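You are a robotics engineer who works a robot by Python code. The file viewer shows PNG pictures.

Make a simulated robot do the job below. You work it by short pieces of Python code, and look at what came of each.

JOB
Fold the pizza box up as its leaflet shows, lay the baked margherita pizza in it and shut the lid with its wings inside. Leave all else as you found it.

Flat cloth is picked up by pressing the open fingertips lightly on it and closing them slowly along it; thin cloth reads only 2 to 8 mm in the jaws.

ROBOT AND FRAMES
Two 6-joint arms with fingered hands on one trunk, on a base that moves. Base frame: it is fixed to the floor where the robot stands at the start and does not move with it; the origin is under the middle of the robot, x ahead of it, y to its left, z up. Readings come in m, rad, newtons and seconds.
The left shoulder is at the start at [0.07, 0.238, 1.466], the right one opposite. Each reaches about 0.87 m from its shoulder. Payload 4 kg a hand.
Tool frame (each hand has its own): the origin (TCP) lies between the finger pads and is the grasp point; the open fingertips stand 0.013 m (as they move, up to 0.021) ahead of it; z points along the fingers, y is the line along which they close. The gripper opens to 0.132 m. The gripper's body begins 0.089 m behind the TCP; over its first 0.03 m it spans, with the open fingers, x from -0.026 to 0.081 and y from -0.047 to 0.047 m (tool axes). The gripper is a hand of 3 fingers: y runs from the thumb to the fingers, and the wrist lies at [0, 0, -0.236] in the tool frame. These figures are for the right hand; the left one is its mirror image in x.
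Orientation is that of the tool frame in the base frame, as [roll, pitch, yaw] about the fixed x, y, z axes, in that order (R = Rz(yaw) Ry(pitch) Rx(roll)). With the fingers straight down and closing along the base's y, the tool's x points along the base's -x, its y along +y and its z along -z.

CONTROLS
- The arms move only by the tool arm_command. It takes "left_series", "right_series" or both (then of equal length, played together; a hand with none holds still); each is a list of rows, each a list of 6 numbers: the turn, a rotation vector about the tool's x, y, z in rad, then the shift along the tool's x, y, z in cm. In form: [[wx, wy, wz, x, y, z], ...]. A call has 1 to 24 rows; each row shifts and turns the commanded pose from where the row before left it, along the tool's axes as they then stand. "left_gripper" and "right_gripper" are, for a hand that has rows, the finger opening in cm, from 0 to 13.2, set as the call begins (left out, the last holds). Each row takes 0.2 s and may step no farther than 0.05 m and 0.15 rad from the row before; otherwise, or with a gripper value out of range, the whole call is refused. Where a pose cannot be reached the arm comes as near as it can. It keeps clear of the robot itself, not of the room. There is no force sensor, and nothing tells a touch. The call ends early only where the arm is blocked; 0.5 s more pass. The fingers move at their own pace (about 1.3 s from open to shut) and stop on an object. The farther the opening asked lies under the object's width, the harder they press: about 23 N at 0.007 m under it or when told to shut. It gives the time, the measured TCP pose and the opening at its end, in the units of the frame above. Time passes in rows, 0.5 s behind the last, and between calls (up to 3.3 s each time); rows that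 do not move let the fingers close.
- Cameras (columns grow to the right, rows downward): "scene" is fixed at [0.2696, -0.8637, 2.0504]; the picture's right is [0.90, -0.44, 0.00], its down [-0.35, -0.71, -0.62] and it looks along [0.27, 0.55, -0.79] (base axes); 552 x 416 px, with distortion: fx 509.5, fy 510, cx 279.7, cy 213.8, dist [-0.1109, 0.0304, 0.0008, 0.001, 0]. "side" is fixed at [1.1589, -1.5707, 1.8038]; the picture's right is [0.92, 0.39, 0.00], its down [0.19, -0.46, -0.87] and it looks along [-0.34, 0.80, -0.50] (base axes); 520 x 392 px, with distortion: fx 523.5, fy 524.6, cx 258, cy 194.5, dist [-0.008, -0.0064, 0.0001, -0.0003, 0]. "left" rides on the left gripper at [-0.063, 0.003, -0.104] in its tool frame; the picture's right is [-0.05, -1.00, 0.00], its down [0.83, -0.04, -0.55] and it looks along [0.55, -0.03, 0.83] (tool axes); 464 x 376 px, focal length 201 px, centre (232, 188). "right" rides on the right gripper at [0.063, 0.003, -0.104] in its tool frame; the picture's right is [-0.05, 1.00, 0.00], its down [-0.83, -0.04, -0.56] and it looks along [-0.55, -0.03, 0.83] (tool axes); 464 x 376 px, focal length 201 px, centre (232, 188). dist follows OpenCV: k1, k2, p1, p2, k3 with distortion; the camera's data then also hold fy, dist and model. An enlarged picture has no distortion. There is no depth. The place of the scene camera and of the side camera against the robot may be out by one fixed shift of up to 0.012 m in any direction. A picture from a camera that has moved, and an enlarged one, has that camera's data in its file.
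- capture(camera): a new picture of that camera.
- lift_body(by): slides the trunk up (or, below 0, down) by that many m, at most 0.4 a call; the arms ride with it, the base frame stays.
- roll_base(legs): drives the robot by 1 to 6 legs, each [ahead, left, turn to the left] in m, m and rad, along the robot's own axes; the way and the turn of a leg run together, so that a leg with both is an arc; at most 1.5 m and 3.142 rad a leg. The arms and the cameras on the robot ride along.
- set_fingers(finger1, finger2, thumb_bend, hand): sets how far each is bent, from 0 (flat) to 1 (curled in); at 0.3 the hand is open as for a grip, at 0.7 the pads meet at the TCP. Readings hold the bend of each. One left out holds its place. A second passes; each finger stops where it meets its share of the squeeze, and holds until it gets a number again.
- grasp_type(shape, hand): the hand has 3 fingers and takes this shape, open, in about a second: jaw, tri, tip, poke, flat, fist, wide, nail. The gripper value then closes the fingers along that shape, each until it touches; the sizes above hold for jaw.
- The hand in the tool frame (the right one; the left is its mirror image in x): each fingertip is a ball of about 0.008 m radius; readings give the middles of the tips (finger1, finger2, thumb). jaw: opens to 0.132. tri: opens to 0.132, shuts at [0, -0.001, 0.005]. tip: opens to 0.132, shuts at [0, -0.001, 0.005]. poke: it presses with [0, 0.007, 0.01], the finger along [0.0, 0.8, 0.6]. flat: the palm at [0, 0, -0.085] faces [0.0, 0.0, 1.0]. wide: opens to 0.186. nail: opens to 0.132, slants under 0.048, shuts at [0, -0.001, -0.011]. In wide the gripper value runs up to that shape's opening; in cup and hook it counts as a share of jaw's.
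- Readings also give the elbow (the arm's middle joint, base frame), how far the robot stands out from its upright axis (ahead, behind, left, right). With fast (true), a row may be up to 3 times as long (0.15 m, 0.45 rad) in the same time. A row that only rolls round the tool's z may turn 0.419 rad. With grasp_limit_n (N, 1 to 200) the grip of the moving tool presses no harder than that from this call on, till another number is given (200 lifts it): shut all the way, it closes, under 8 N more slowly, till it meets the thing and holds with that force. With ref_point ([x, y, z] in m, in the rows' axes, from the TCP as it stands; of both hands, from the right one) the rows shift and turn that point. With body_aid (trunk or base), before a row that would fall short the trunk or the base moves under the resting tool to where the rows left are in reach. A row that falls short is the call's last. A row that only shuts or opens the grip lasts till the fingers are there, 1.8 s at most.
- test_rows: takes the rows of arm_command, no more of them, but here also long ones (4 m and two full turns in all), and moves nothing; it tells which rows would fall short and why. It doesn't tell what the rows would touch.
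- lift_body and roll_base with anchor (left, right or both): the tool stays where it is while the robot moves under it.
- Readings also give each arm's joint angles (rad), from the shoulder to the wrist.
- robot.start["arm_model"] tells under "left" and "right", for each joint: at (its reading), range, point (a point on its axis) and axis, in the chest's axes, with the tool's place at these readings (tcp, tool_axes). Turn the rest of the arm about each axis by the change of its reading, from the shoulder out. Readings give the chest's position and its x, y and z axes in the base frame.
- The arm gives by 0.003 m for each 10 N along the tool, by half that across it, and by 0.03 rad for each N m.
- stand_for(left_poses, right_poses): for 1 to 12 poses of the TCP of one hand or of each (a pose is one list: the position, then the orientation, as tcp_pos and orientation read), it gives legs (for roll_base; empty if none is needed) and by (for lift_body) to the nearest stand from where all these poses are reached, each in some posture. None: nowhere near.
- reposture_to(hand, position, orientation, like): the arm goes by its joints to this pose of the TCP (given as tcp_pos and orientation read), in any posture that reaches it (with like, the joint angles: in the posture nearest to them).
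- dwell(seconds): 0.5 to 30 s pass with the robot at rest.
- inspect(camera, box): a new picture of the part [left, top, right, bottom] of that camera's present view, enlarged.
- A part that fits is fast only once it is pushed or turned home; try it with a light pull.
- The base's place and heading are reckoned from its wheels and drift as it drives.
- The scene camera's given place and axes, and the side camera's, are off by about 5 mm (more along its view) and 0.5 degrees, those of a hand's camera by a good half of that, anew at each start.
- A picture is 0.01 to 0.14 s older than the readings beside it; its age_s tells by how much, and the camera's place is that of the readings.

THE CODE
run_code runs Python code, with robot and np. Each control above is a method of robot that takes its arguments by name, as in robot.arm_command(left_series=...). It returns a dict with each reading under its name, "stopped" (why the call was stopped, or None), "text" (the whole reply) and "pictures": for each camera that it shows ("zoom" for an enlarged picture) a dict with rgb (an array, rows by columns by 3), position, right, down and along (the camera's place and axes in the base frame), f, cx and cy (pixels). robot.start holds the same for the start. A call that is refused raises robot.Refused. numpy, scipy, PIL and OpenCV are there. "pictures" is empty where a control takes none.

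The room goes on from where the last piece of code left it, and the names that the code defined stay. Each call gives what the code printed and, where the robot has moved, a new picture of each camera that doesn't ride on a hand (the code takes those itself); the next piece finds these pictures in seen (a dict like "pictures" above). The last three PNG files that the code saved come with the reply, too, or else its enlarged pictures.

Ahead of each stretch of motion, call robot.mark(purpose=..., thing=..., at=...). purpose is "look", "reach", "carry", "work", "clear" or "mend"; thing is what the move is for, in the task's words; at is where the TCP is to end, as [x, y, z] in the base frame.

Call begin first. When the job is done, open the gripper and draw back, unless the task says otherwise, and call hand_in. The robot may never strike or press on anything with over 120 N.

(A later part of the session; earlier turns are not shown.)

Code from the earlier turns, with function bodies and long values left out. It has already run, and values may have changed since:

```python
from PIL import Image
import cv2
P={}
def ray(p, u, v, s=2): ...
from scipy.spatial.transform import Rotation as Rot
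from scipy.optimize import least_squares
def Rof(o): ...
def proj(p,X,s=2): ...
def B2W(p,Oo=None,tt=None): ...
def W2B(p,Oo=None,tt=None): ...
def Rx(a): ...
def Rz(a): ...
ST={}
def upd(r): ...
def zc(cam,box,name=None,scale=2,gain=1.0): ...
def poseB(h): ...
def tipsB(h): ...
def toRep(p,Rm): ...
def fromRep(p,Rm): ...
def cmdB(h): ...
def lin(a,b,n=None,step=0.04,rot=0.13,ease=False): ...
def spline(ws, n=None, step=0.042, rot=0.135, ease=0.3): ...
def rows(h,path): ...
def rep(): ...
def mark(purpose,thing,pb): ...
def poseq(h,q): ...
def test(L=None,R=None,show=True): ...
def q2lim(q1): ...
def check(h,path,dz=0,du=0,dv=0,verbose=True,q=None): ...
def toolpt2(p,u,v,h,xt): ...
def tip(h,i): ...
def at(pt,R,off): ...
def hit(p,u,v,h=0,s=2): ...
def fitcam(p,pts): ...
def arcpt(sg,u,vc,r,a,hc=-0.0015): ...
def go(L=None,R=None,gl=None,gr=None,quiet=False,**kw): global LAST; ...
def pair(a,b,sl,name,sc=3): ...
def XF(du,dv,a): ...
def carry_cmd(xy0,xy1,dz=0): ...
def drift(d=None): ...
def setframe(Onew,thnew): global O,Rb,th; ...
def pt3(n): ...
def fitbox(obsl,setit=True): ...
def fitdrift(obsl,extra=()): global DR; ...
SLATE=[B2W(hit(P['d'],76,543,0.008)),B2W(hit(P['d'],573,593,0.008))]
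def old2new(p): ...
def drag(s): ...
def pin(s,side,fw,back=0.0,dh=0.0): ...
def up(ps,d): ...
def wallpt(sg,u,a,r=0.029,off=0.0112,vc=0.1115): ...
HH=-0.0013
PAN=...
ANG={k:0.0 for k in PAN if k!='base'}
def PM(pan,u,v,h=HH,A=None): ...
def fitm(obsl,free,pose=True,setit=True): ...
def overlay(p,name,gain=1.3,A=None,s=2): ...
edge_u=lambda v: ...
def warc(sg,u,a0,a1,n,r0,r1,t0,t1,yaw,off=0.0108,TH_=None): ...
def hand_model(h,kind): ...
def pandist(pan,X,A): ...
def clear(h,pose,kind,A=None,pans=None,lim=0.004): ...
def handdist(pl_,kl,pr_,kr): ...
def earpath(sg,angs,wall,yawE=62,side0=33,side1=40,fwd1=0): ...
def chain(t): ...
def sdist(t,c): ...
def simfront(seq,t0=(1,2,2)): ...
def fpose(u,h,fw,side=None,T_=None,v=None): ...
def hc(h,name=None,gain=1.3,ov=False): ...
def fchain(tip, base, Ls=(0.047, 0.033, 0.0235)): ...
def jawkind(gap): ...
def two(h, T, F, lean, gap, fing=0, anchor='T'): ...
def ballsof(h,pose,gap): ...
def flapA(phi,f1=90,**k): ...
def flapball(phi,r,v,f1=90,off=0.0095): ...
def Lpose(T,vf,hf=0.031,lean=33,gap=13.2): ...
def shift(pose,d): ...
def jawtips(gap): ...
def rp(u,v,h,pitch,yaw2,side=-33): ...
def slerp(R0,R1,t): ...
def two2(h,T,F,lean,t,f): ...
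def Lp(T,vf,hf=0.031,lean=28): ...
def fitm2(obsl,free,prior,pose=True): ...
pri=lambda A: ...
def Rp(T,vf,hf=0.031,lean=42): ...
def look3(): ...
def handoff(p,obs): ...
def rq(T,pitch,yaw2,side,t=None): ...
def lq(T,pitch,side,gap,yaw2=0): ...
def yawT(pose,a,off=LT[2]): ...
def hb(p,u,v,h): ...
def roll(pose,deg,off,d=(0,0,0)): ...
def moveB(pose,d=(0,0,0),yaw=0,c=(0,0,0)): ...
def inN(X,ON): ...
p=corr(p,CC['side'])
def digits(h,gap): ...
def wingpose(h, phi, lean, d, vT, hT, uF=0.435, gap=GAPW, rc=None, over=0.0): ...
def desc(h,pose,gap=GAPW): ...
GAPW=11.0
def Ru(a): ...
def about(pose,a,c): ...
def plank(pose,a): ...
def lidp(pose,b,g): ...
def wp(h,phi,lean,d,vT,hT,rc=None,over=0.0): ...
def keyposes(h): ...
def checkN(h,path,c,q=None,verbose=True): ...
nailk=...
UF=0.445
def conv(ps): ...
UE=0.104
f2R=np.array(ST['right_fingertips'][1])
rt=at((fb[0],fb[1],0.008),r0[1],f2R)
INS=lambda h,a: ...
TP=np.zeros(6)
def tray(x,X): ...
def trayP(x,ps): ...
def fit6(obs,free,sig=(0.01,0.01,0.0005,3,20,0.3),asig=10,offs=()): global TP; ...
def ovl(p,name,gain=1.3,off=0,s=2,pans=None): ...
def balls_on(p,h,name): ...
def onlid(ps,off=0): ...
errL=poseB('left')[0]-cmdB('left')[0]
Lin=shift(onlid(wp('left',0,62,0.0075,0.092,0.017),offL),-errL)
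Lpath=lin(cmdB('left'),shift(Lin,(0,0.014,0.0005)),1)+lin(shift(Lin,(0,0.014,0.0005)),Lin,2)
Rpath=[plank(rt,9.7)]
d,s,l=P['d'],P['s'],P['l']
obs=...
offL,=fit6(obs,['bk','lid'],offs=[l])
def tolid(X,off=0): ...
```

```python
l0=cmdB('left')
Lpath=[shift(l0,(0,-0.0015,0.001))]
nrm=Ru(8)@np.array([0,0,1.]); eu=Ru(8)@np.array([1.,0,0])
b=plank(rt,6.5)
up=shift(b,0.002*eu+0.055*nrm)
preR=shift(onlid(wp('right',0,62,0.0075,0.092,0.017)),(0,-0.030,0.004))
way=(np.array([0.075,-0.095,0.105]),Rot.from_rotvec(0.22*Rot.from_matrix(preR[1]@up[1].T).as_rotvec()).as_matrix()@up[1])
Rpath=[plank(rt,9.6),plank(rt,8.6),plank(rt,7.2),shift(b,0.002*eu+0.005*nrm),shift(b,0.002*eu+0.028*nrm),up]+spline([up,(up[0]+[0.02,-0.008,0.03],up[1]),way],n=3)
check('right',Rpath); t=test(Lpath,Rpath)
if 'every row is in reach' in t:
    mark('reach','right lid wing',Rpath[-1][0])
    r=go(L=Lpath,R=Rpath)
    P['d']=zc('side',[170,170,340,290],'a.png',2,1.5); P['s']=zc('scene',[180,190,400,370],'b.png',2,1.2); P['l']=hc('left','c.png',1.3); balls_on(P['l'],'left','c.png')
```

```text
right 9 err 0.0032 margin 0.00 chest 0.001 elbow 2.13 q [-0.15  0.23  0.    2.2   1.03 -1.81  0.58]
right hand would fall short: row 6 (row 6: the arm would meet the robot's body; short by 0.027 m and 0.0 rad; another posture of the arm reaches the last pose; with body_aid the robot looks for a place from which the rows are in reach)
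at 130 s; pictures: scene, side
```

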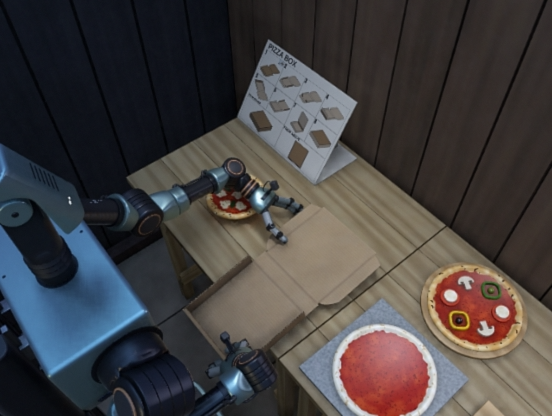

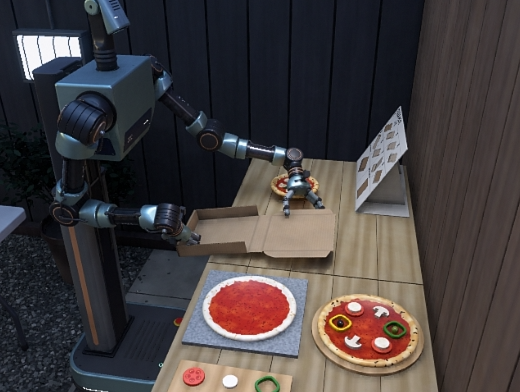

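```python
fb_=b[0]+b[1]@f2R
def rp(hh,dv,dl,dp=0): return at(fb_+0.002*eu+hh*nrm+[0,dv,0],Ru(dp)@Rx(dl)@b[1],f2R)
print(np.round(rp(0,0,5)[1][:,2],3),np.round(b[1][:,2],3))
way=(np.array([0.085,-0.135,0.10]),Rot.from_rotvec(0.35*Rot.from_matrix(preR[1]@b[1].T).as_rotvec()).as_matrix()@b[1])
Rpath=[plank(rt,9.6),plank(rt,8.6),plank(rt,7.2),rp(0.006,-0.001,0),rp(0.028,-0.012,3),rp(0.055,-0.026,8,2)]
Rpath+=spline([Rpath[-1],shift(Rpath[-1],(0.02,-0.02,0.025)),way],n=3)
for ps in Rpath[3:]:
    loc=about(ps,-7.2,(UE,0,-0.0026)); print(clear('right',loc,nailk,ANG,['wR','base','f1','f2','f3'],0.005))
o=check('right',Rpath); print([round(float(q[1]-q2lim(q[0])),2) for q in o]); t=test(Lpath,Rpath)
```

```text
[-0.09   0.669 -0.738] [-0.09   0.602 -0.793]
{'wR:f2.0': 0.1, 'wR:f2.1': 2.1, 'f1:th.tip': 3.0, 'f3:f1.tip': 4.9, 'f3:f2.tip': 1.5}
{'wR:f2.1': 4.3, 'f2:f2.tip': 2.8, 'f3:f2.tip': 1.9}
{}
{}
{}
{}
right 9 err 0.0000 margin 0.20 chest 0.042 elbow 2.13 q [-0.21  0.51  0.    2.14  1.29 -1.54  0.6 ]
[0.04, 0.04, 0.04, 0.05, 0.17, 0.37, 0.53, 0.66, 0.68]
every row is in reach
at 130 s; pictures: scene, side
```

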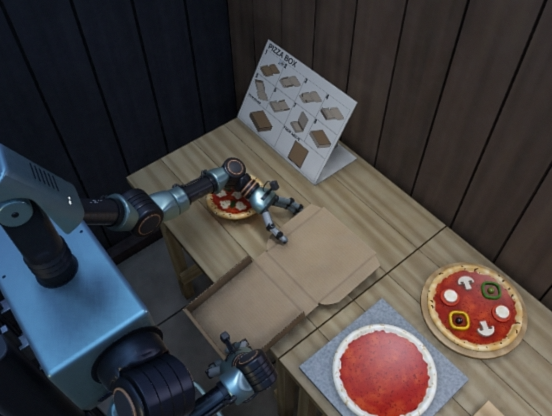

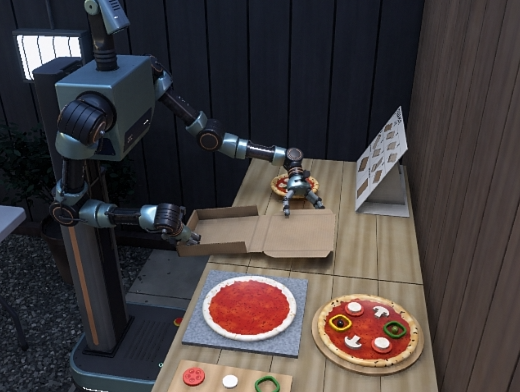

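```python
Rpath[3]=rp(0.007,0,0); Rpath[4]=rp(0.029,-0.010,2.5)
mark('reach','right lid wing',Rpath[-1][0])
r=go(L=Lpath,R=Rpath)
P['d']=zc('side',[170,170,340,290],'a.png',2,1.5); P['s']=zc('scene',[180,190,400,370],'b.png',2,1.2); P['l']=hc('left','c.png',1.3); balls_on(P['l'],'left','c.png')
```

```text
left tcp [0.3774 0.1286 0.039 ] err mm [-1.3 -0.5  0.2] rot [-0.002  0.001 -0.   ] gap 0.1105 q [0.632, 0.124, 0.0, 0.74, 1.25, -1.29, 0.169]
   tips [[0.4391, 0.1464, 0.0324], [0.4304, 0.1545, 0.012], [0.322, 0.0973, 0.0522]] tool [[-0.0121, 0.0631, 0.0062], [0.0115, 0.0636, 0.0058], [-0.0003, -0.0648, 0.0042]]
right tcp [ 0.0869 -0.1359  0.0977] err mm [ 1.9 -0.9 -2.3] rot [0.001 0.004 0.002] gap 0.0177 q [-0.204, 0.506, 0.0, 2.14, 1.283, -1.55, 0.599]
   tips [[0.1046, -0.1381, 0.1118], [0.1012, -0.1541, 0.0945], [0.0693, -0.1416, 0.108]] tool [[0.0119, 0.016, -0.011], [-0.0119, 0.0169, -0.0109], [0.0004, -0.0178, -0.0114]]
chest [-0.2676  0.0054  0.4747] t 132.1
at 132 s; pictures: scene, side, a.png, b.png, c.png
```

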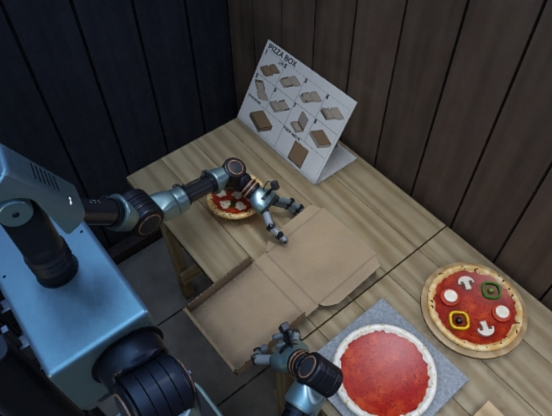

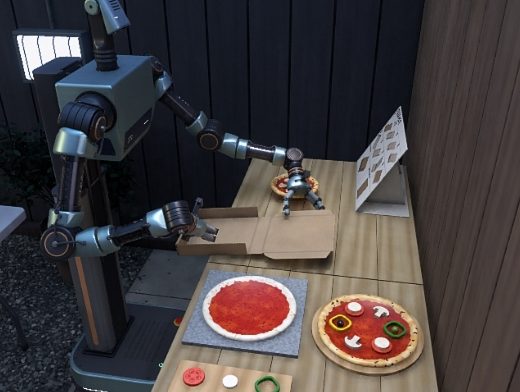

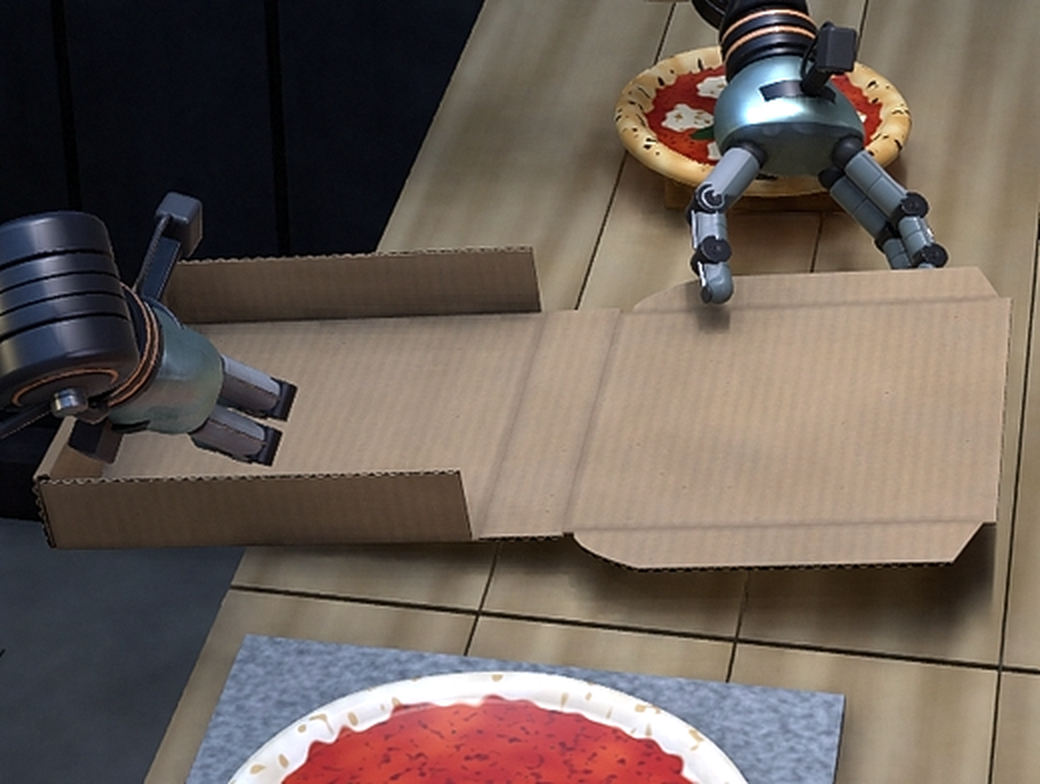

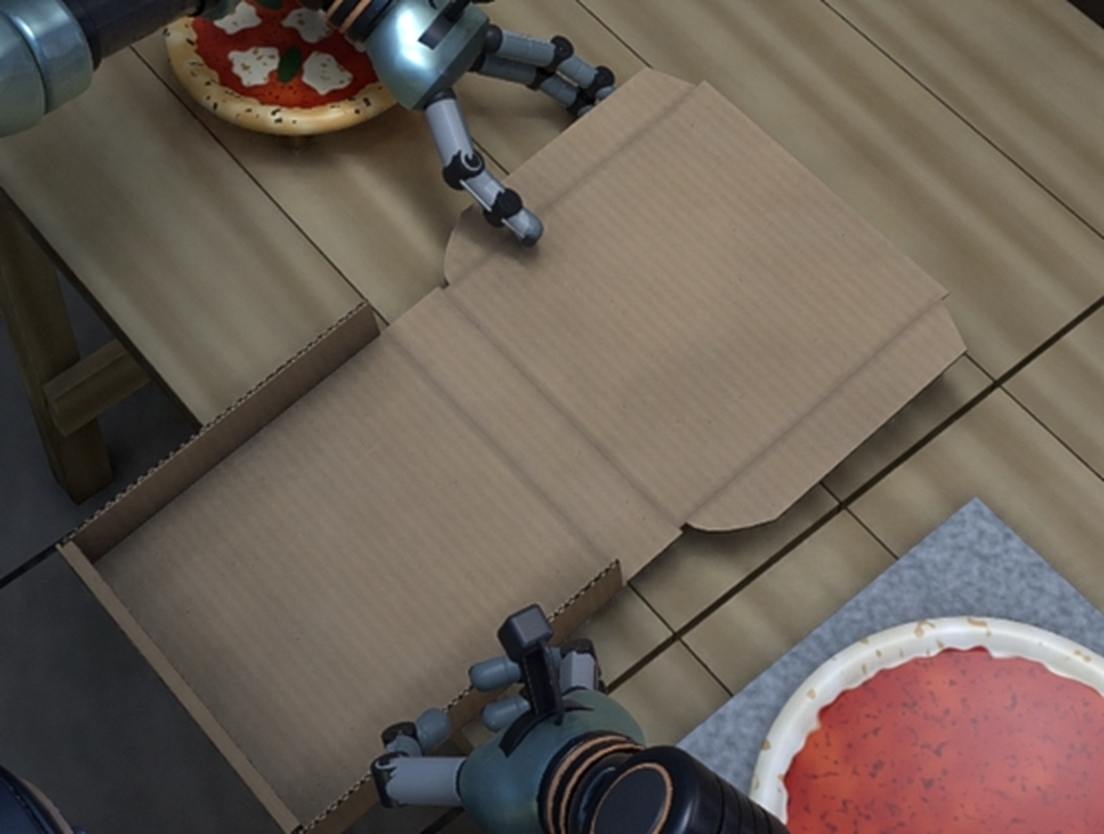

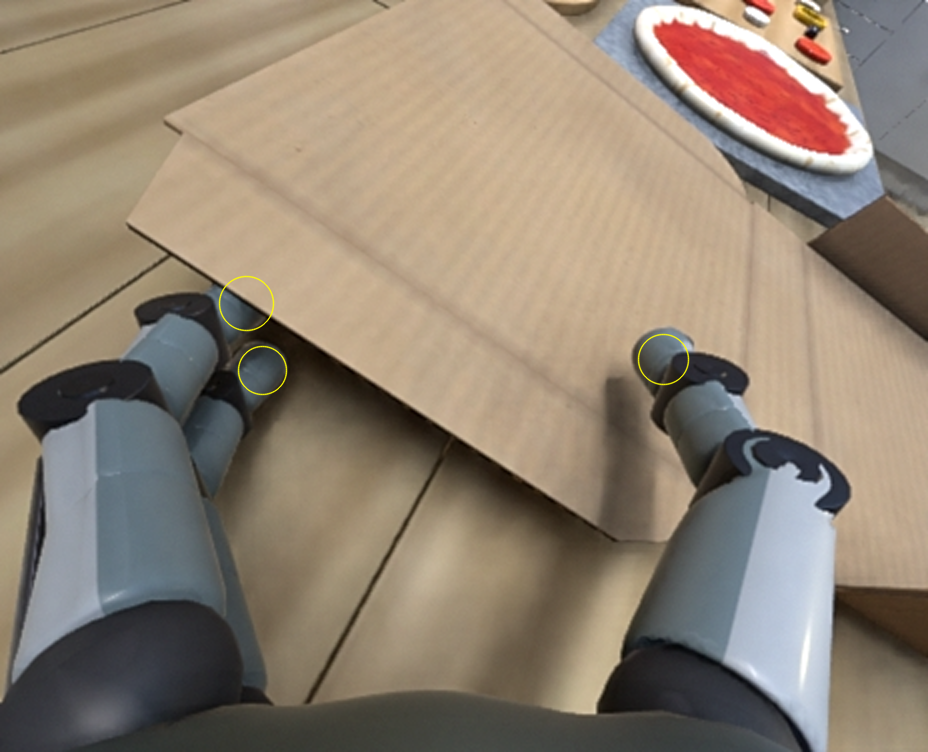

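```python
d,s,l=P['d'],P['s'],P['l']
obsF=[(d,('wR',0.2267,-0.1542),460,471),(d,('wR',0.2267,-0.1115),472,538),(d,('wL',0.2267,0.1542),531,248),(d,('bk',0.274,-0.1115),562,535),(d,('gR',0.4767,-0.1417),952,563),(d,('gL',0.4767,0.1417),978,267),(d,('lid',0.4965,-0.1075),995,523),(d,('lid',0.4965,0.1075),1011,297),(d,('f1',-0.002,-0.1123),50,547),
(s,('gL',0.4767,0.1417),648,68),(s,('gR',0.4767,-0.1417),966,350),(s,('lid',0.4965,0.1075),705,81),(s,('lid',0.4965,-0.1075),948,293),(s,('wL',0.2267,0.1542),367,302),(s,('wR',0.2267,-0.1542),618,560),(s,('bk',0.274,-0.1115),682,531),(s,('bk',0.274,0.1115),442,287)]
obsL=[(l,('gL',0.4767,0.1417),127,225),(l,('lid',0.4965,0.1075),164,119),(l,('gL',0.318,0.1417),615,541),(l,('wR',0.2267,-0.1542),886,196)]
offL,=fit6(obsF+obsL,['bk','lid'],offs=[l]); print('left tips in lid frame\n',tolid(tipsB('left'),offL))
preR=shift(onlid(wp('right',0,62,0.0075,0.092,0.017)),(0,-0.028,0.004))
mid=(preR[0]+[-0.07,-0.012,0.045],preR[1])
Rpath=spline([cmdB('right'),mid,preR],n=10)
print(desc('right',preR,GAPW))
def lowest(h,ps,kind):
    nm,C_,r_=hand_model(h,kind); X=ps[0]+C_@ps[1].T; i=np.argmin(X[:,2]-r_); return nm[i],np.round(X[i]-[0,0,r_[i]],3)
c_=np.array([UE,0,-0.0026]); Rt=Rz(TP[3])@Ru(TP[4])@Rx(TP[5])
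def untray(ps): return (c_+Rt.T@(ps[0]-c_-TP[:3]),Rt.T@ps[1])
for ps in Rpath: print(lowest('right',ps,jawkind(GAPW)),clear('right',untray(ps),jawkind(GAPW),ANG,['wR','base','bk','lid','gR'],0.012))
print('slate',W2B(SLATE[0]),W2B(SLATE[1]))
for nm,px,hh in [('veg centre',(737,662),0.015),('veg left',(626,655),0.005),('veg far',(735,589),0.015),('raw far',(500,552),0.02),('raw right',(592,618),0.02)]: print(nm,hit(p,px[0],px[1],hh))
check('right',Rpath); t=test(None,Rpath)
```

```text
tray [-3.5 -3.2  0.7] [ 1.66  7.55 -0.2 ] {'bk': 1.5, 'lid': -1.5} offs [array([ 0.8,  3.5, -0.6])]
res [-0.6 -0.4 -0.3  0.3 -0.6  0.  -1.1 -0.3  2.2 -0.6 -0.2  1.5  2.1 -1.6 -0.1  1.5  2.6 -0.1 -1.8  0.2  1.3  0.1 -0.6  0.6  0.4  0.1  0.8 -0.6 -0.3  0.1  0.5
  2.7 -3.9  0.5 -1.2 -2.7  1.4  1.6 -0.   0.2  0.2  2.4]
left tips in lid frame
 [[ 0.4476  0.1364 -0.014 ]
 [ 0.4365  0.1448 -0.0331]
 [ 0.3328  0.0906  0.0212]]
f1 [ 0.444 -0.16   0.038] f2 [ 0.435 -0.169  0.017] th [ 0.325 -0.117  0.053] y [ 0.903 -0.381 -0.198] z [ 0.266  0.858 -0.438] wrist [ 0.318 -0.348  0.146]
('f2.tip', array([ 0.171, -0.155,  0.071])) {}
('f2.tip', array([ 0.202, -0.162,  0.07 ])) {}
('f2.tip', array([ 0.234, -0.168,  0.068])) {}
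('f2.tip', array([ 0.268, -0.173,  0.066])) {}
('f2.tip', array([ 0.301, -0.177,  0.062])) {}
('f2.tip', array([ 0.334, -0.179,  0.058])) {}
('f2.tip', array([ 0.364, -0.181,  0.054])) {}
('f2.tip', array([ 0.392, -0.178,  0.043])) {}
('f2.tip', array([ 0.416, -0.174,  0.025])) {}
('f2.tip', array([ 0.435, -0.169,  0.009])) {'gR:th.tip': 9.0}
slate [ 0.1277 -0.2011  0.008 ] [ 0.4271 -0.1943  0.008 ]
veg centre [ 0.6039 -0.3821  0.015 ]
veg left [ 0.4602 -0.3851  0.005 ]
veg far [ 0.6001 -0.2368  0.015 ]
raw far [ 0.2563 -0.2214  0.02  ]
raw right [ 0.4085 -0.3388  0.02  ]
right 10 err 0.0000 margin 0.46 chest 0.479 elbow 0.65 q [ 0.66  0.23  0.    0.65  1.34 -1.34  0.07]
every row is in reach
at 132 s; pictures: scene, side
```

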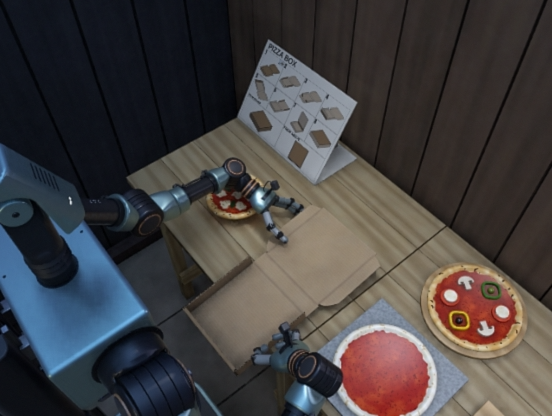

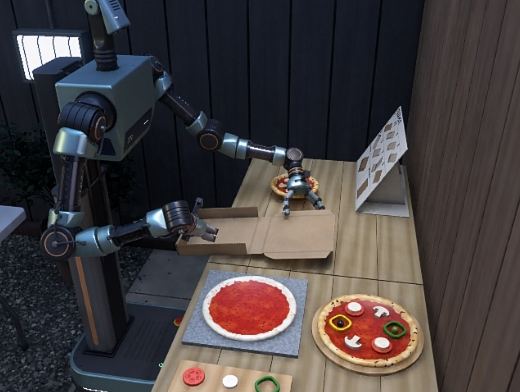

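```python
mark('reach','right lid wing',preR[0])
r=go(R=Rpath,gr=GAPW)
P['d']=zc('side',[170,170,340,290],'a.png',2,1.5); P['s']=zc('scene',[180,190,400,370],'b.png',2,1.2); P['r']=hc('right','c.png',1.3); balls_on(P['r'],'right','c.png')
```

```text
left tcp [0.3778 0.1287 0.0393] err mm [-0.8 -0.3  0.5] rot [-0.004  0.001 -0.005] gap 0.1105 q [0.628, 0.124, 0.0, 0.744, 1.251, -1.29, 0.171]
   tips [[0.4396, 0.1462, 0.0327], [0.431, 0.1543, 0.0123], [0.3223, 0.0977, 0.0525]] tool [[-0.0121, 0.0631, 0.0062], [0.0115, 0.0636, 0.0058], [-0.0003, -0.0648, 0.0042]]
right tcp [ 0.3814 -0.1458  0.0406] err mm [ 0.2 -0.6 -1.8] rot [-0.002 -0.    -0.   ] gap 0.1084 q [0.641, 0.229, 0.0, 0.698, 1.337, -1.346, 0.084]
   tips [[0.4439, -0.1618, 0.0367], [0.4366, -0.1692, 0.0153], [0.325, -0.1178, 0.0514]] tool [[0.0121, 0.0633, 0.0047], [-0.0117, 0.0637, 0.0058], [0.0, -0.0638, 0.0042]]
chest [-0.2655  0.0061  0.4755] t 135.2
at 135 s; pictures: scene, side, a.png, b.png, c.png
```

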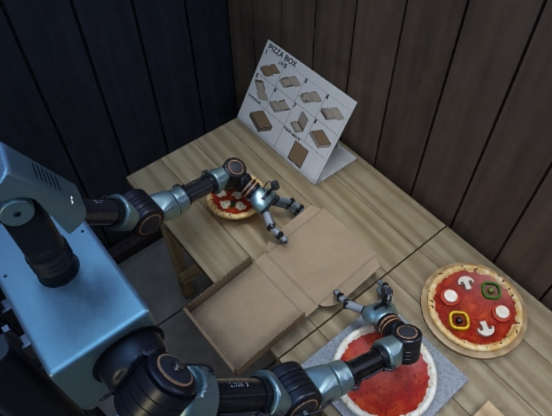

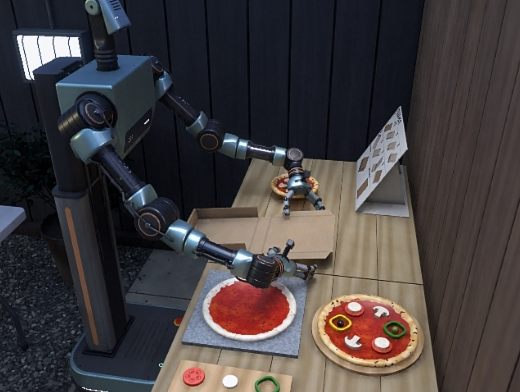

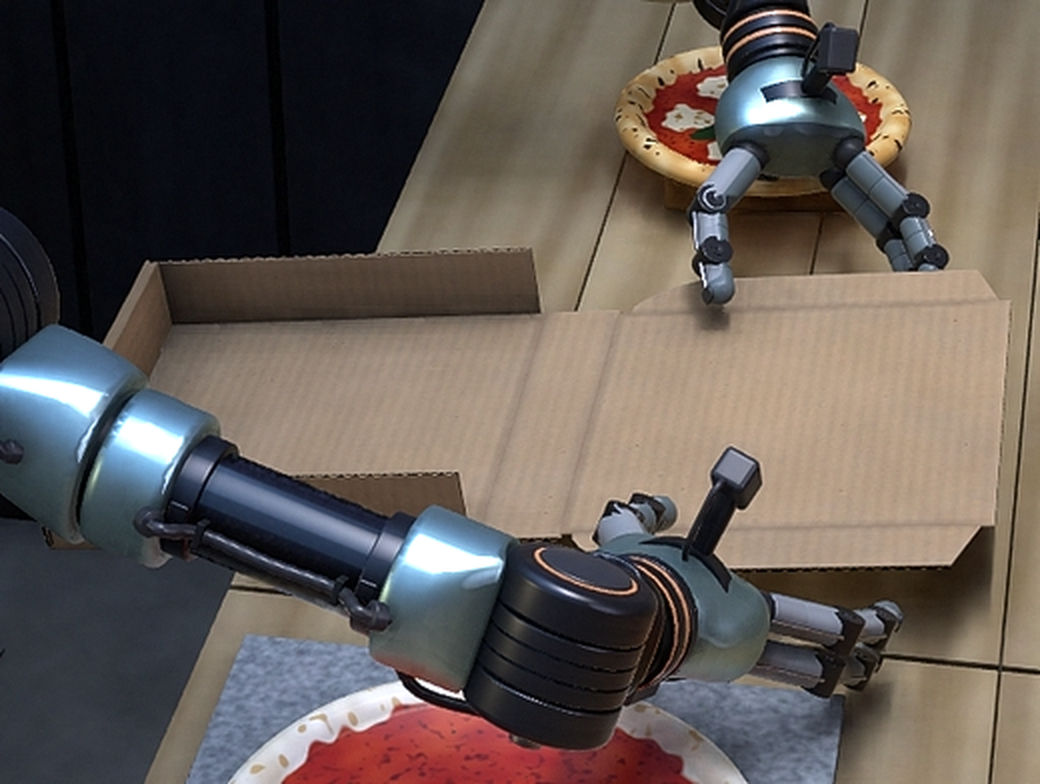

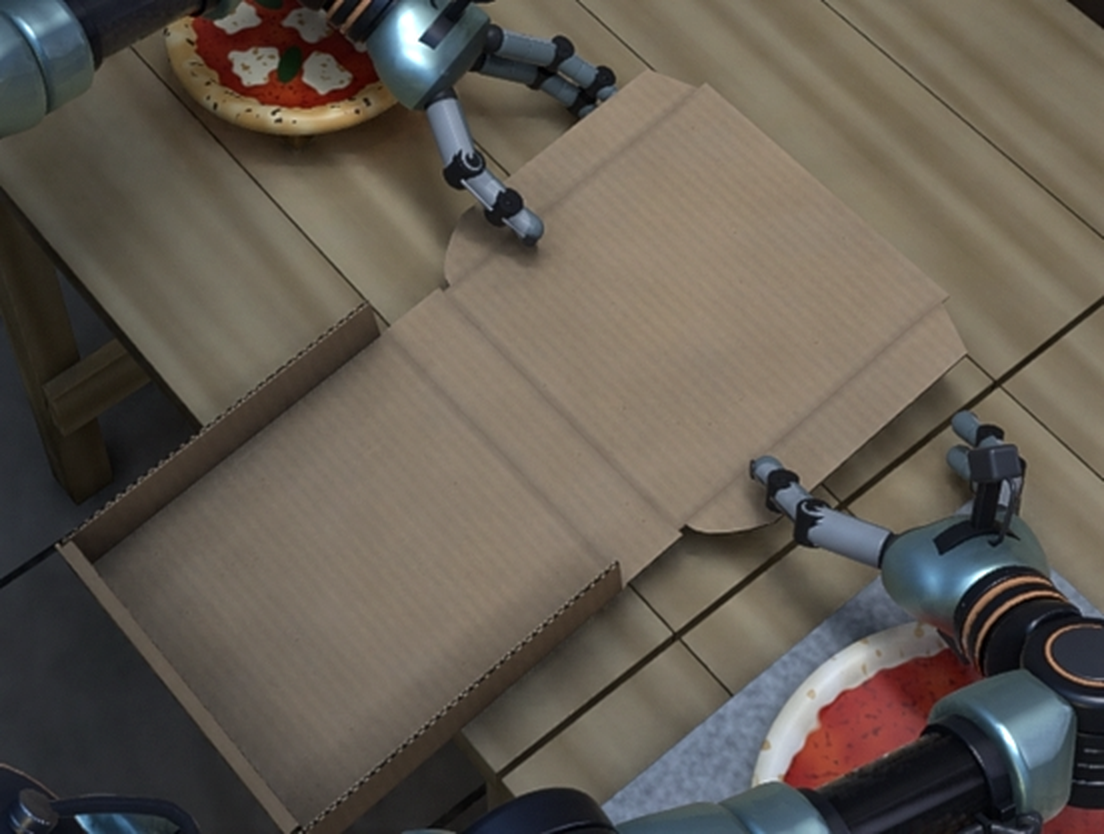

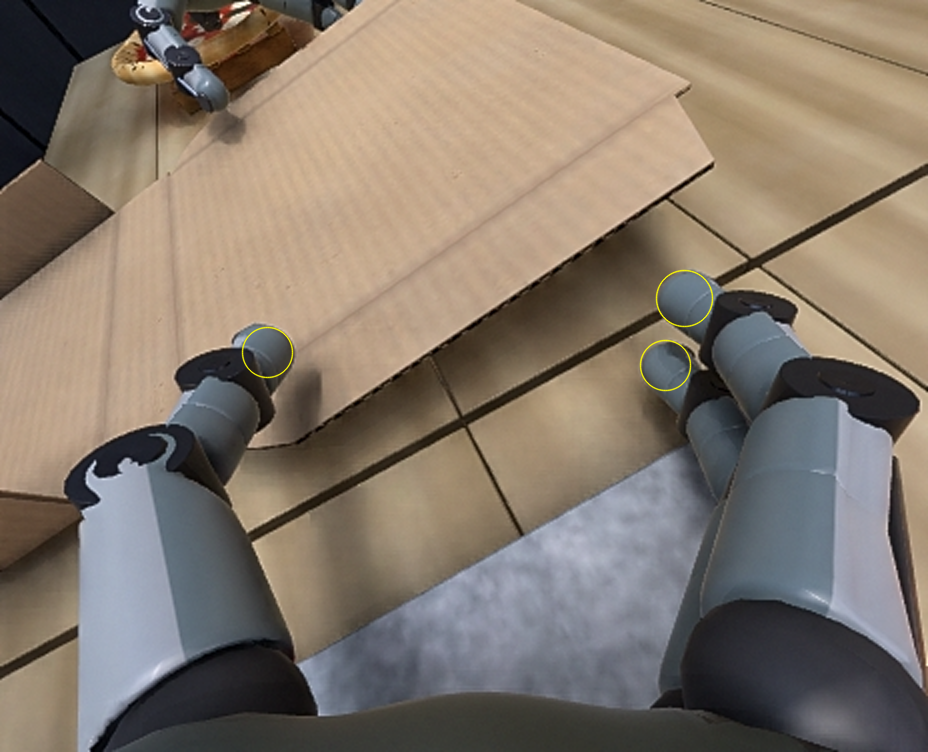

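```python
d,s,rr=P['d'],P['s'],P['r']
obsF=[(d,('wR',0.2267,-0.1542),459,472),(d,('wL',0.2267,0.1542),531,249),(d,('gR',0.4767,-0.1417),951,566),(d,('gL',0.4767,0.1417),977,270),(d,('lid',0.4965,-0.1075),994,526),(d,('lid',0.4965,0.1075),1010,300),
(s,('gL',0.4767,0.1417),649,70),(s,('gR',0.4767,-0.1417),966,353),(s,('lid',0.4965,0.1075),706,84),(s,('lid',0.4965,-0.1075),948,297),(s,('wL',0.2267,0.1542),367,302),(s,('wR',0.2267,-0.1542),618,561),(s,('bk',0.274,-0.1115),682,532),(s,('bk',0.274,0.1115),442,288)]
obsR=[(rr,('gR',0.4767,-0.1417),714,163),(rr,('lid',0.4965,-0.1075),691,86),(rr,('gR',0.318,-0.1417),297,443),(rr,('wL',0.2267,0.1542),42,159)]
offR,=fit6(obsF+obsR,['bk','lid'],offs=[rr]); print('right tips in lid frame\n',tolid(tipsB('right'),offR)); print('left\n',tolid(tipsB('left'),offL))
ovl(rr,'a.png',1.3,offR); P['l']=hc('left','b.png',1.3); balls_on(P['l'],'left','b.png')
```

```text
tray [-3.7 -3.1  0. ] [1.52 7.76 0.03] {'bk': -0.9, 'lid': 0.9} offs [array([-0.1,  1.4,  1.3])]
res [-0.9  0.  -1.1 -1.   2.1  0.3  0.9  0.4  2.2 -1.   0.9  0.6 -1.9 -0.5  1.3 -0.  -0.7 -1.   0.6 -1.2  0.8 -0.2 -0.8  0.7  0.3  4.2 -3.4  1.   0.5  1.9  0.3
 -0.8 -1.9 -0.5  1.9 -1.5]
right tips in lid frame
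 [[ 0.4454 -0.1692 -0.0103]
 [ 0.435  -0.1764 -0.0305]
 [ 0.3307 -0.1221  0.0203]]
left
 [[ 0.448   0.1368 -0.0129]
 [ 0.4369  0.1451 -0.032 ]
 [ 0.3333  0.0915  0.0229]]
at 135 s; pictures: a.png, b.png
```

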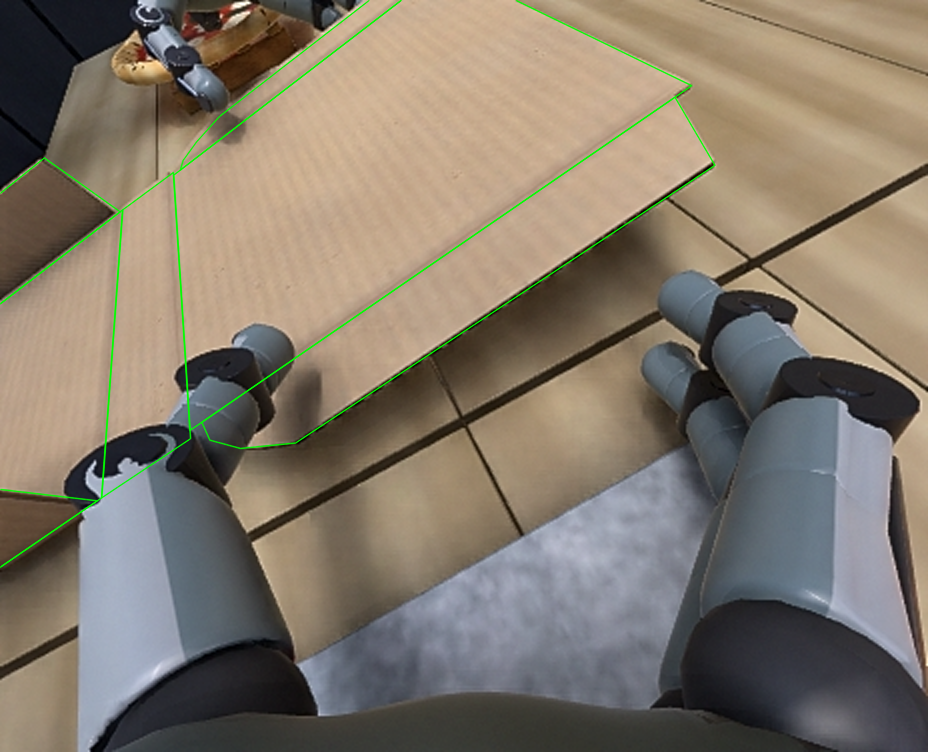

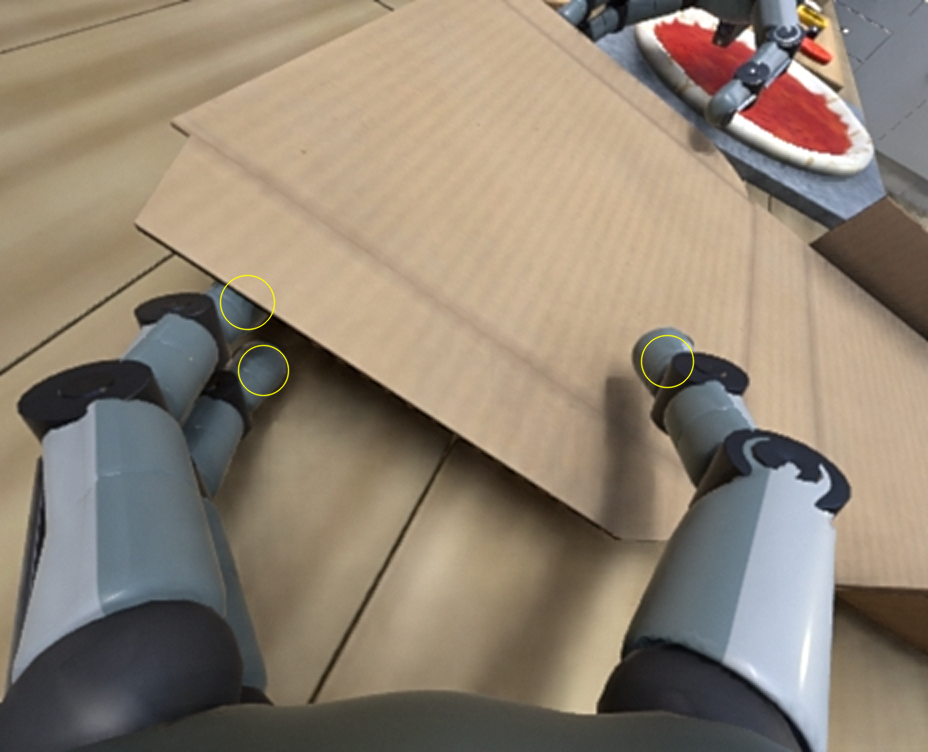

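```python
r0=cmdB('right'); El=np.array([tray(TP,PM('lid',*e))-tray(TP,PM('lid',0,0,0)) for e in np.eye(3)])
Rpath=[shift(r0,np.array([0.001,0.012,-0.0052])@El),shift(r0,np.array([0.002,0.0275,-0.0052])@El),shift(r0,np.array([0.0025,0.0312,-0.0022])@El)]
mark('reach','right lid wing',Rpath[-1][0])
r=go(R=Rpath)
P['d']=zc('side',[170,170,340,290],None,2,1.5); P['s']=zc('scene',[180,190,400,370],'a.png',2,1.2)
P['l']=hc('left','b.png',1.3); balls_on(P['l'],'left','b.png'); P['r']=hc('right','c.png',1.3); balls_on(P['r'],'right','c.png')
```

```text
left tcp [0.3778 0.1287 0.0391] err mm [-0.8 -0.3  0.3] rot [-0.001  0.     0.001] gap 0.1105 q [0.628, 0.124, 0.0, 0.744, 1.251, -1.29, 0.171]
   tips [[0.4395, 0.1466, 0.0326], [0.4308, 0.1547, 0.0122], [0.3225, 0.0973, 0.0522]] tool [[-0.0121, 0.0631, 0.0062], [0.0115, 0.0636, 0.0058], [-0.0003, -0.0648, 0.0042]]
right tcp [ 0.3828 -0.1137  0.0379] err mm [-0.3  0.2 -2.7] rot [0.    0.    0.001] gap 0.1084 q [0.627, 0.173, 0.0, 0.735, 1.293, -1.309, 0.12]
   tips [[0.4453, -0.1296, 0.0339], [0.438, -0.1369, 0.0125], [0.3263, -0.0858, 0.0487]] tool [[0.0121, 0.0633, 0.0047], [-0.0117, 0.0637, 0.0058], [0.0, -0.0638, 0.0042]]
chest [-0.2654  0.006   0.4755] t 136.3
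at 136 s; pictures: scene, side, a.png, b.png, c.png
```

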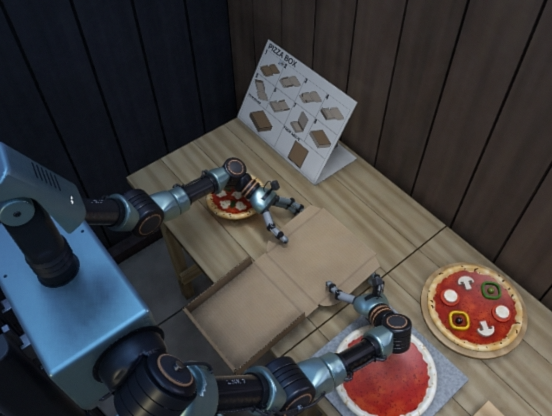

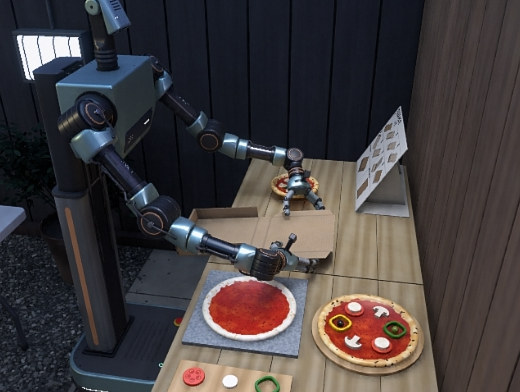

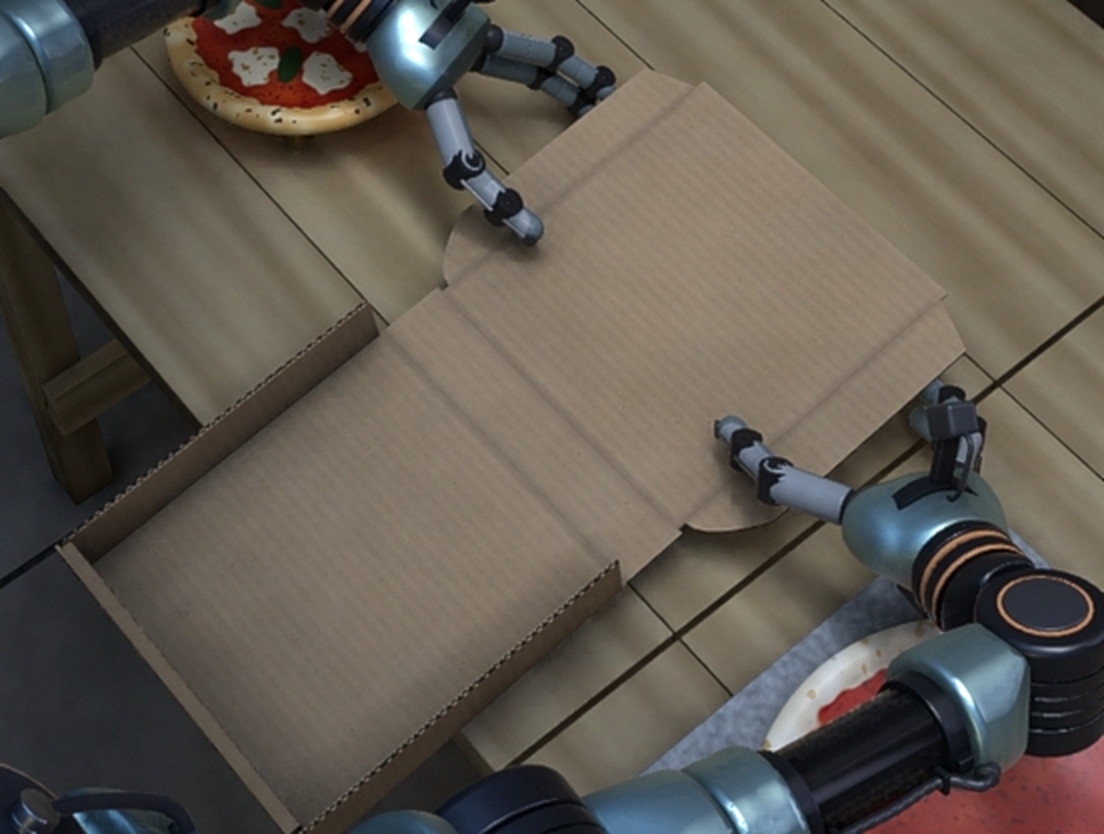

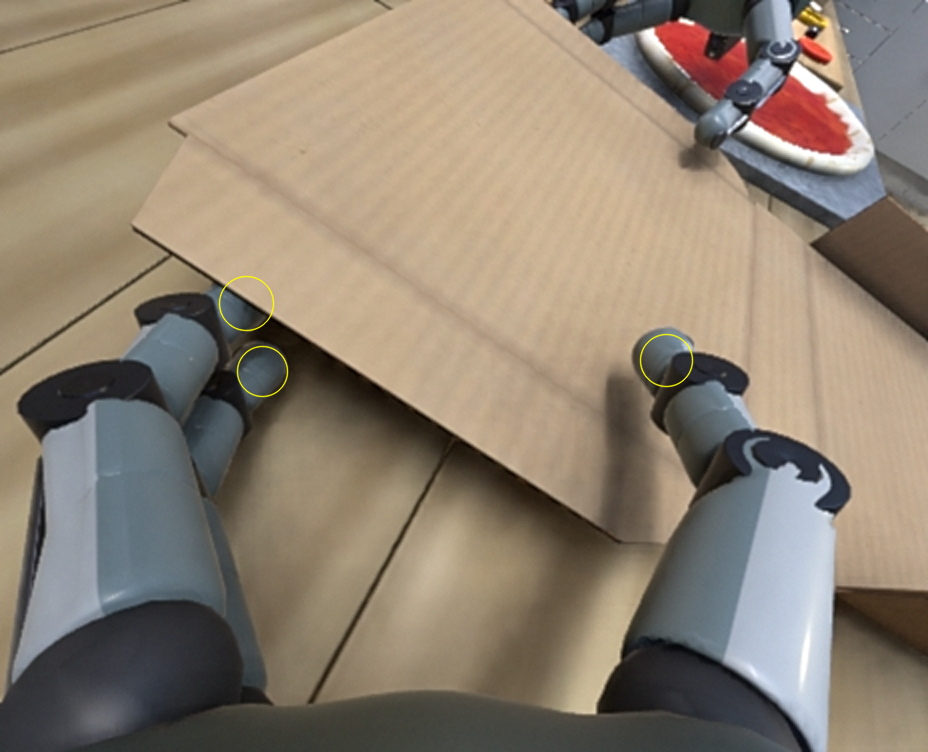

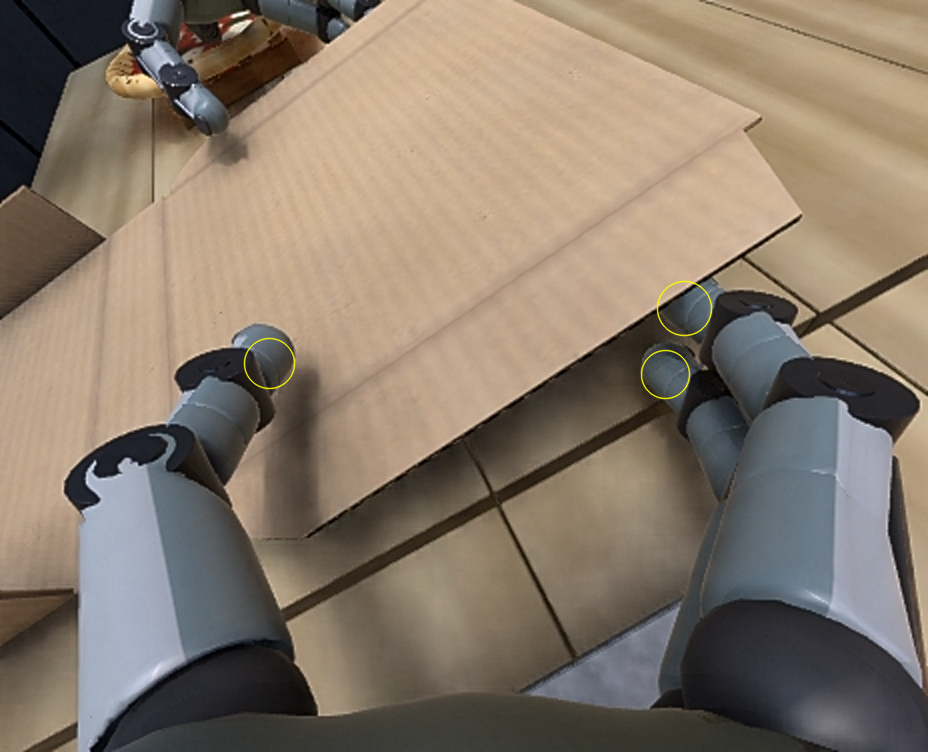

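```python
def fresh():
    r=robot.capture(camera='left'); upd(r); return r
r=fresh(); print([k for k in r][:8]); rep()
s,l,rr=P['s'],P['l'],P['r']
obsF=[(s,('gL',0.4767,0.1417),648,69),(s,('gR',0.4767,-0.1417),965,352),(s,('lid',0.4965,0.1075),705,82),(s,('lid',0.4965,-0.1075),947,295),(s,('wL',0.2267,0.1542),367,302),(s,('wR',0.2267,-0.1542),618,561),(s,('bk',0.274,-0.1115),682,532),(s,('bk',0.274,0.1115),441,288),
(P['d'],('gL',0.4767,0.1417),977,269),(P['d'],('lid',0.4965,-0.1075),994,525),(P['d'],('lid',0.4965,0.1075),1010,299),(P['d'],('wL',0.2267,0.1542),531,249)]
obsL=[(l,('gL',0.4767,0.1417),132,227),(l,('lid',0.4965,0.1075),168,121),(l,('gL',0.318,0.1417),621,543),(l,('wR',0.2267,-0.1542),890,197)]
obsR=[(rr,('gR',0.4767,-0.1417),802,215),(rr,('lid',0.4965,-0.1075),762,118),(rr,('gR',0.318,-0.1417),307,536),(rr,('wL',0.2267,0.1542),23,186)]
offL,offR=fit6(obsF+obsL+obsR,['bk','lid'],offs=[l,rr]); print('left\n',tolid(tipsB('left'),offL),'\nright\n',tolid(tipsB('right'),offR))
def edge_rel(p,h,px,off):
    # where the ray through a pixel of the wing's top edge meets the lid's plane
    a=tolid(W2B(p['position']),off); o,dv=ray(p,*px) if isinstance(ray(p,*px),tuple) else (None,None)
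    b=tolid(W2B(o+dv),off); return a+(b-a)*(-a[2]/(b[2]-a[2]))
print(edge_rel(l,'left',(240,295),offL),edge_rel(rr,'right',(690,287),offR))
```

```text
['stopped', 'text', 'taken', 'pictures']
left tcp [0.3778 0.1287 0.0391] err mm [-0.8 -0.3  0.3] rot [-0.001  0.     0.001] gap 0.1105 q [0.628, 0.124, 0.0, 0.744, 1.251, -1.29, 0.171]
   tips [[0.4395, 0.1466, 0.0326], [0.4308, 0.1547, 0.0122], [0.3225, 0.0973, 0.0522]] tool [[-0.0121, 0.0631, 0.0062], [0.0115, 0.0636, 0.0058], [-0.0003, -0.0648, 0.0042]]
right tcp [ 0.3828 -0.1137  0.0379] err mm [-0.3  0.2 -2.7] rot [0.    0.    0.001] gap 0.1084 q [0.627, 0.173, 0.0, 0.735, 1.293, -1.309, 0.12]
   tips [[0.4453, -0.1296, 0.0339], [0.438, -0.1369, 0.0125], [0.3263, -0.0858, 0.0487]] tool [[0.0121, 0.0633, 0.0047], [-0.0117, 0.0637, 0.0058], [0.0, -0.0638, 0.0042]]
chest [-0.2654  0.006   0.4755] t 136.3
tray [-3.5 -3.7 -0.1] [1.82 7.84 0.02] {'bk': -1.0, 'lid': 0.9} offs [array([0.3, 2.8, 0.3]), array([0.2, 2.7, 3.2])]
res [-2.7 -0.   1.8 -1.1 -1.5  0.3  0.8 -1.2  0.3  0.2  0.2 -0.1  1.   3.1 -3.   1.   0.2  0.6  3.9 -0.9  0.5  0.8 -1.8 -1.1 -1.1 -2.3  1.7  1.4 -0.4  0.6  0.2
  1.1  0.4  1.6  0.2 -0.2 -1.4 -0.3  1.7 -2.1]
left
 [[ 0.4488  0.1367 -0.0137]
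 [ 0.4377  0.1451 -0.0328]
 [ 0.334   0.0912  0.0217]] 
right
 [[ 0.4457 -0.1394 -0.0148]
 [ 0.4353 -0.1465 -0.035 ]
 [ 0.3312 -0.0919  0.0156]]
[0.4452 0.1421 0.    ] [ 0.4439 -0.1419  0.    ]
at 136 s; pictures: none, as the robot has not moved
```

```python
st=robot.start; print(list(st['pictures']))
TC={}
for h in('left','right'):
    p0=st['pictures'][h]; Rt=Rof(st[h+'_orientation']); Rc=np.c_[p0['right'],p0['down'],p0['along']]
    TC[h]=(Rt.T@(np.array(p0['position'])-st[h+'_tcp_pos']),Rt.T@Rc); print(h,TC[h][0])
def settle(h,show=True):
    p0=robot.capture(camera=h)['pictures'][h]; Rc=np.c_[p0['right'],p0['down'],p0['along']]; Rt=Rot.from_matrix(Rc@TC[h][1].T)
    pos=np.array(p0['position'])-Rt.apply(TC[h][0]); old=poseB(h)
    ST[h+'_tcp_pos']=list(pos); ST[h+'_orientation']=list(Rt.as_euler('xyz'))
    if show: print(h,'settled by mm',np.round((poseB(h)[0]-old[0])*1000,1),'err to cmd',np.round((poseB(h)[0]-cmdB(h)[0])*1000,1))
settle('left'); settle('right')
print('left\n',tolid(tipsB('left'),offL),'\nright\n',tolid(tipsB('right'),offR))
```

```text
['scene', 'right', 'left', 'side']
left [-0.0627  0.0016 -0.1027]
right [ 0.0636  0.0041 -0.1049]
left settled by mm [1.1 0.1 0.2] err to cmd [ 0.2 -0.2  0.5]
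right settled by mm [0.  1.4 1.1] err to cmd [-0.3  1.6 -1.6]
left
 [[ 0.4499  0.1366 -0.0137]
 [ 0.4389  0.1449 -0.0328]
 [ 0.335   0.0915  0.0218]] 
right
 [[ 0.4459 -0.138  -0.0137]
 [ 0.4356 -0.145  -0.034 ]
 [ 0.3314 -0.0905  0.0167]]
at 136 s; pictures: none, as the robot has not moved
```

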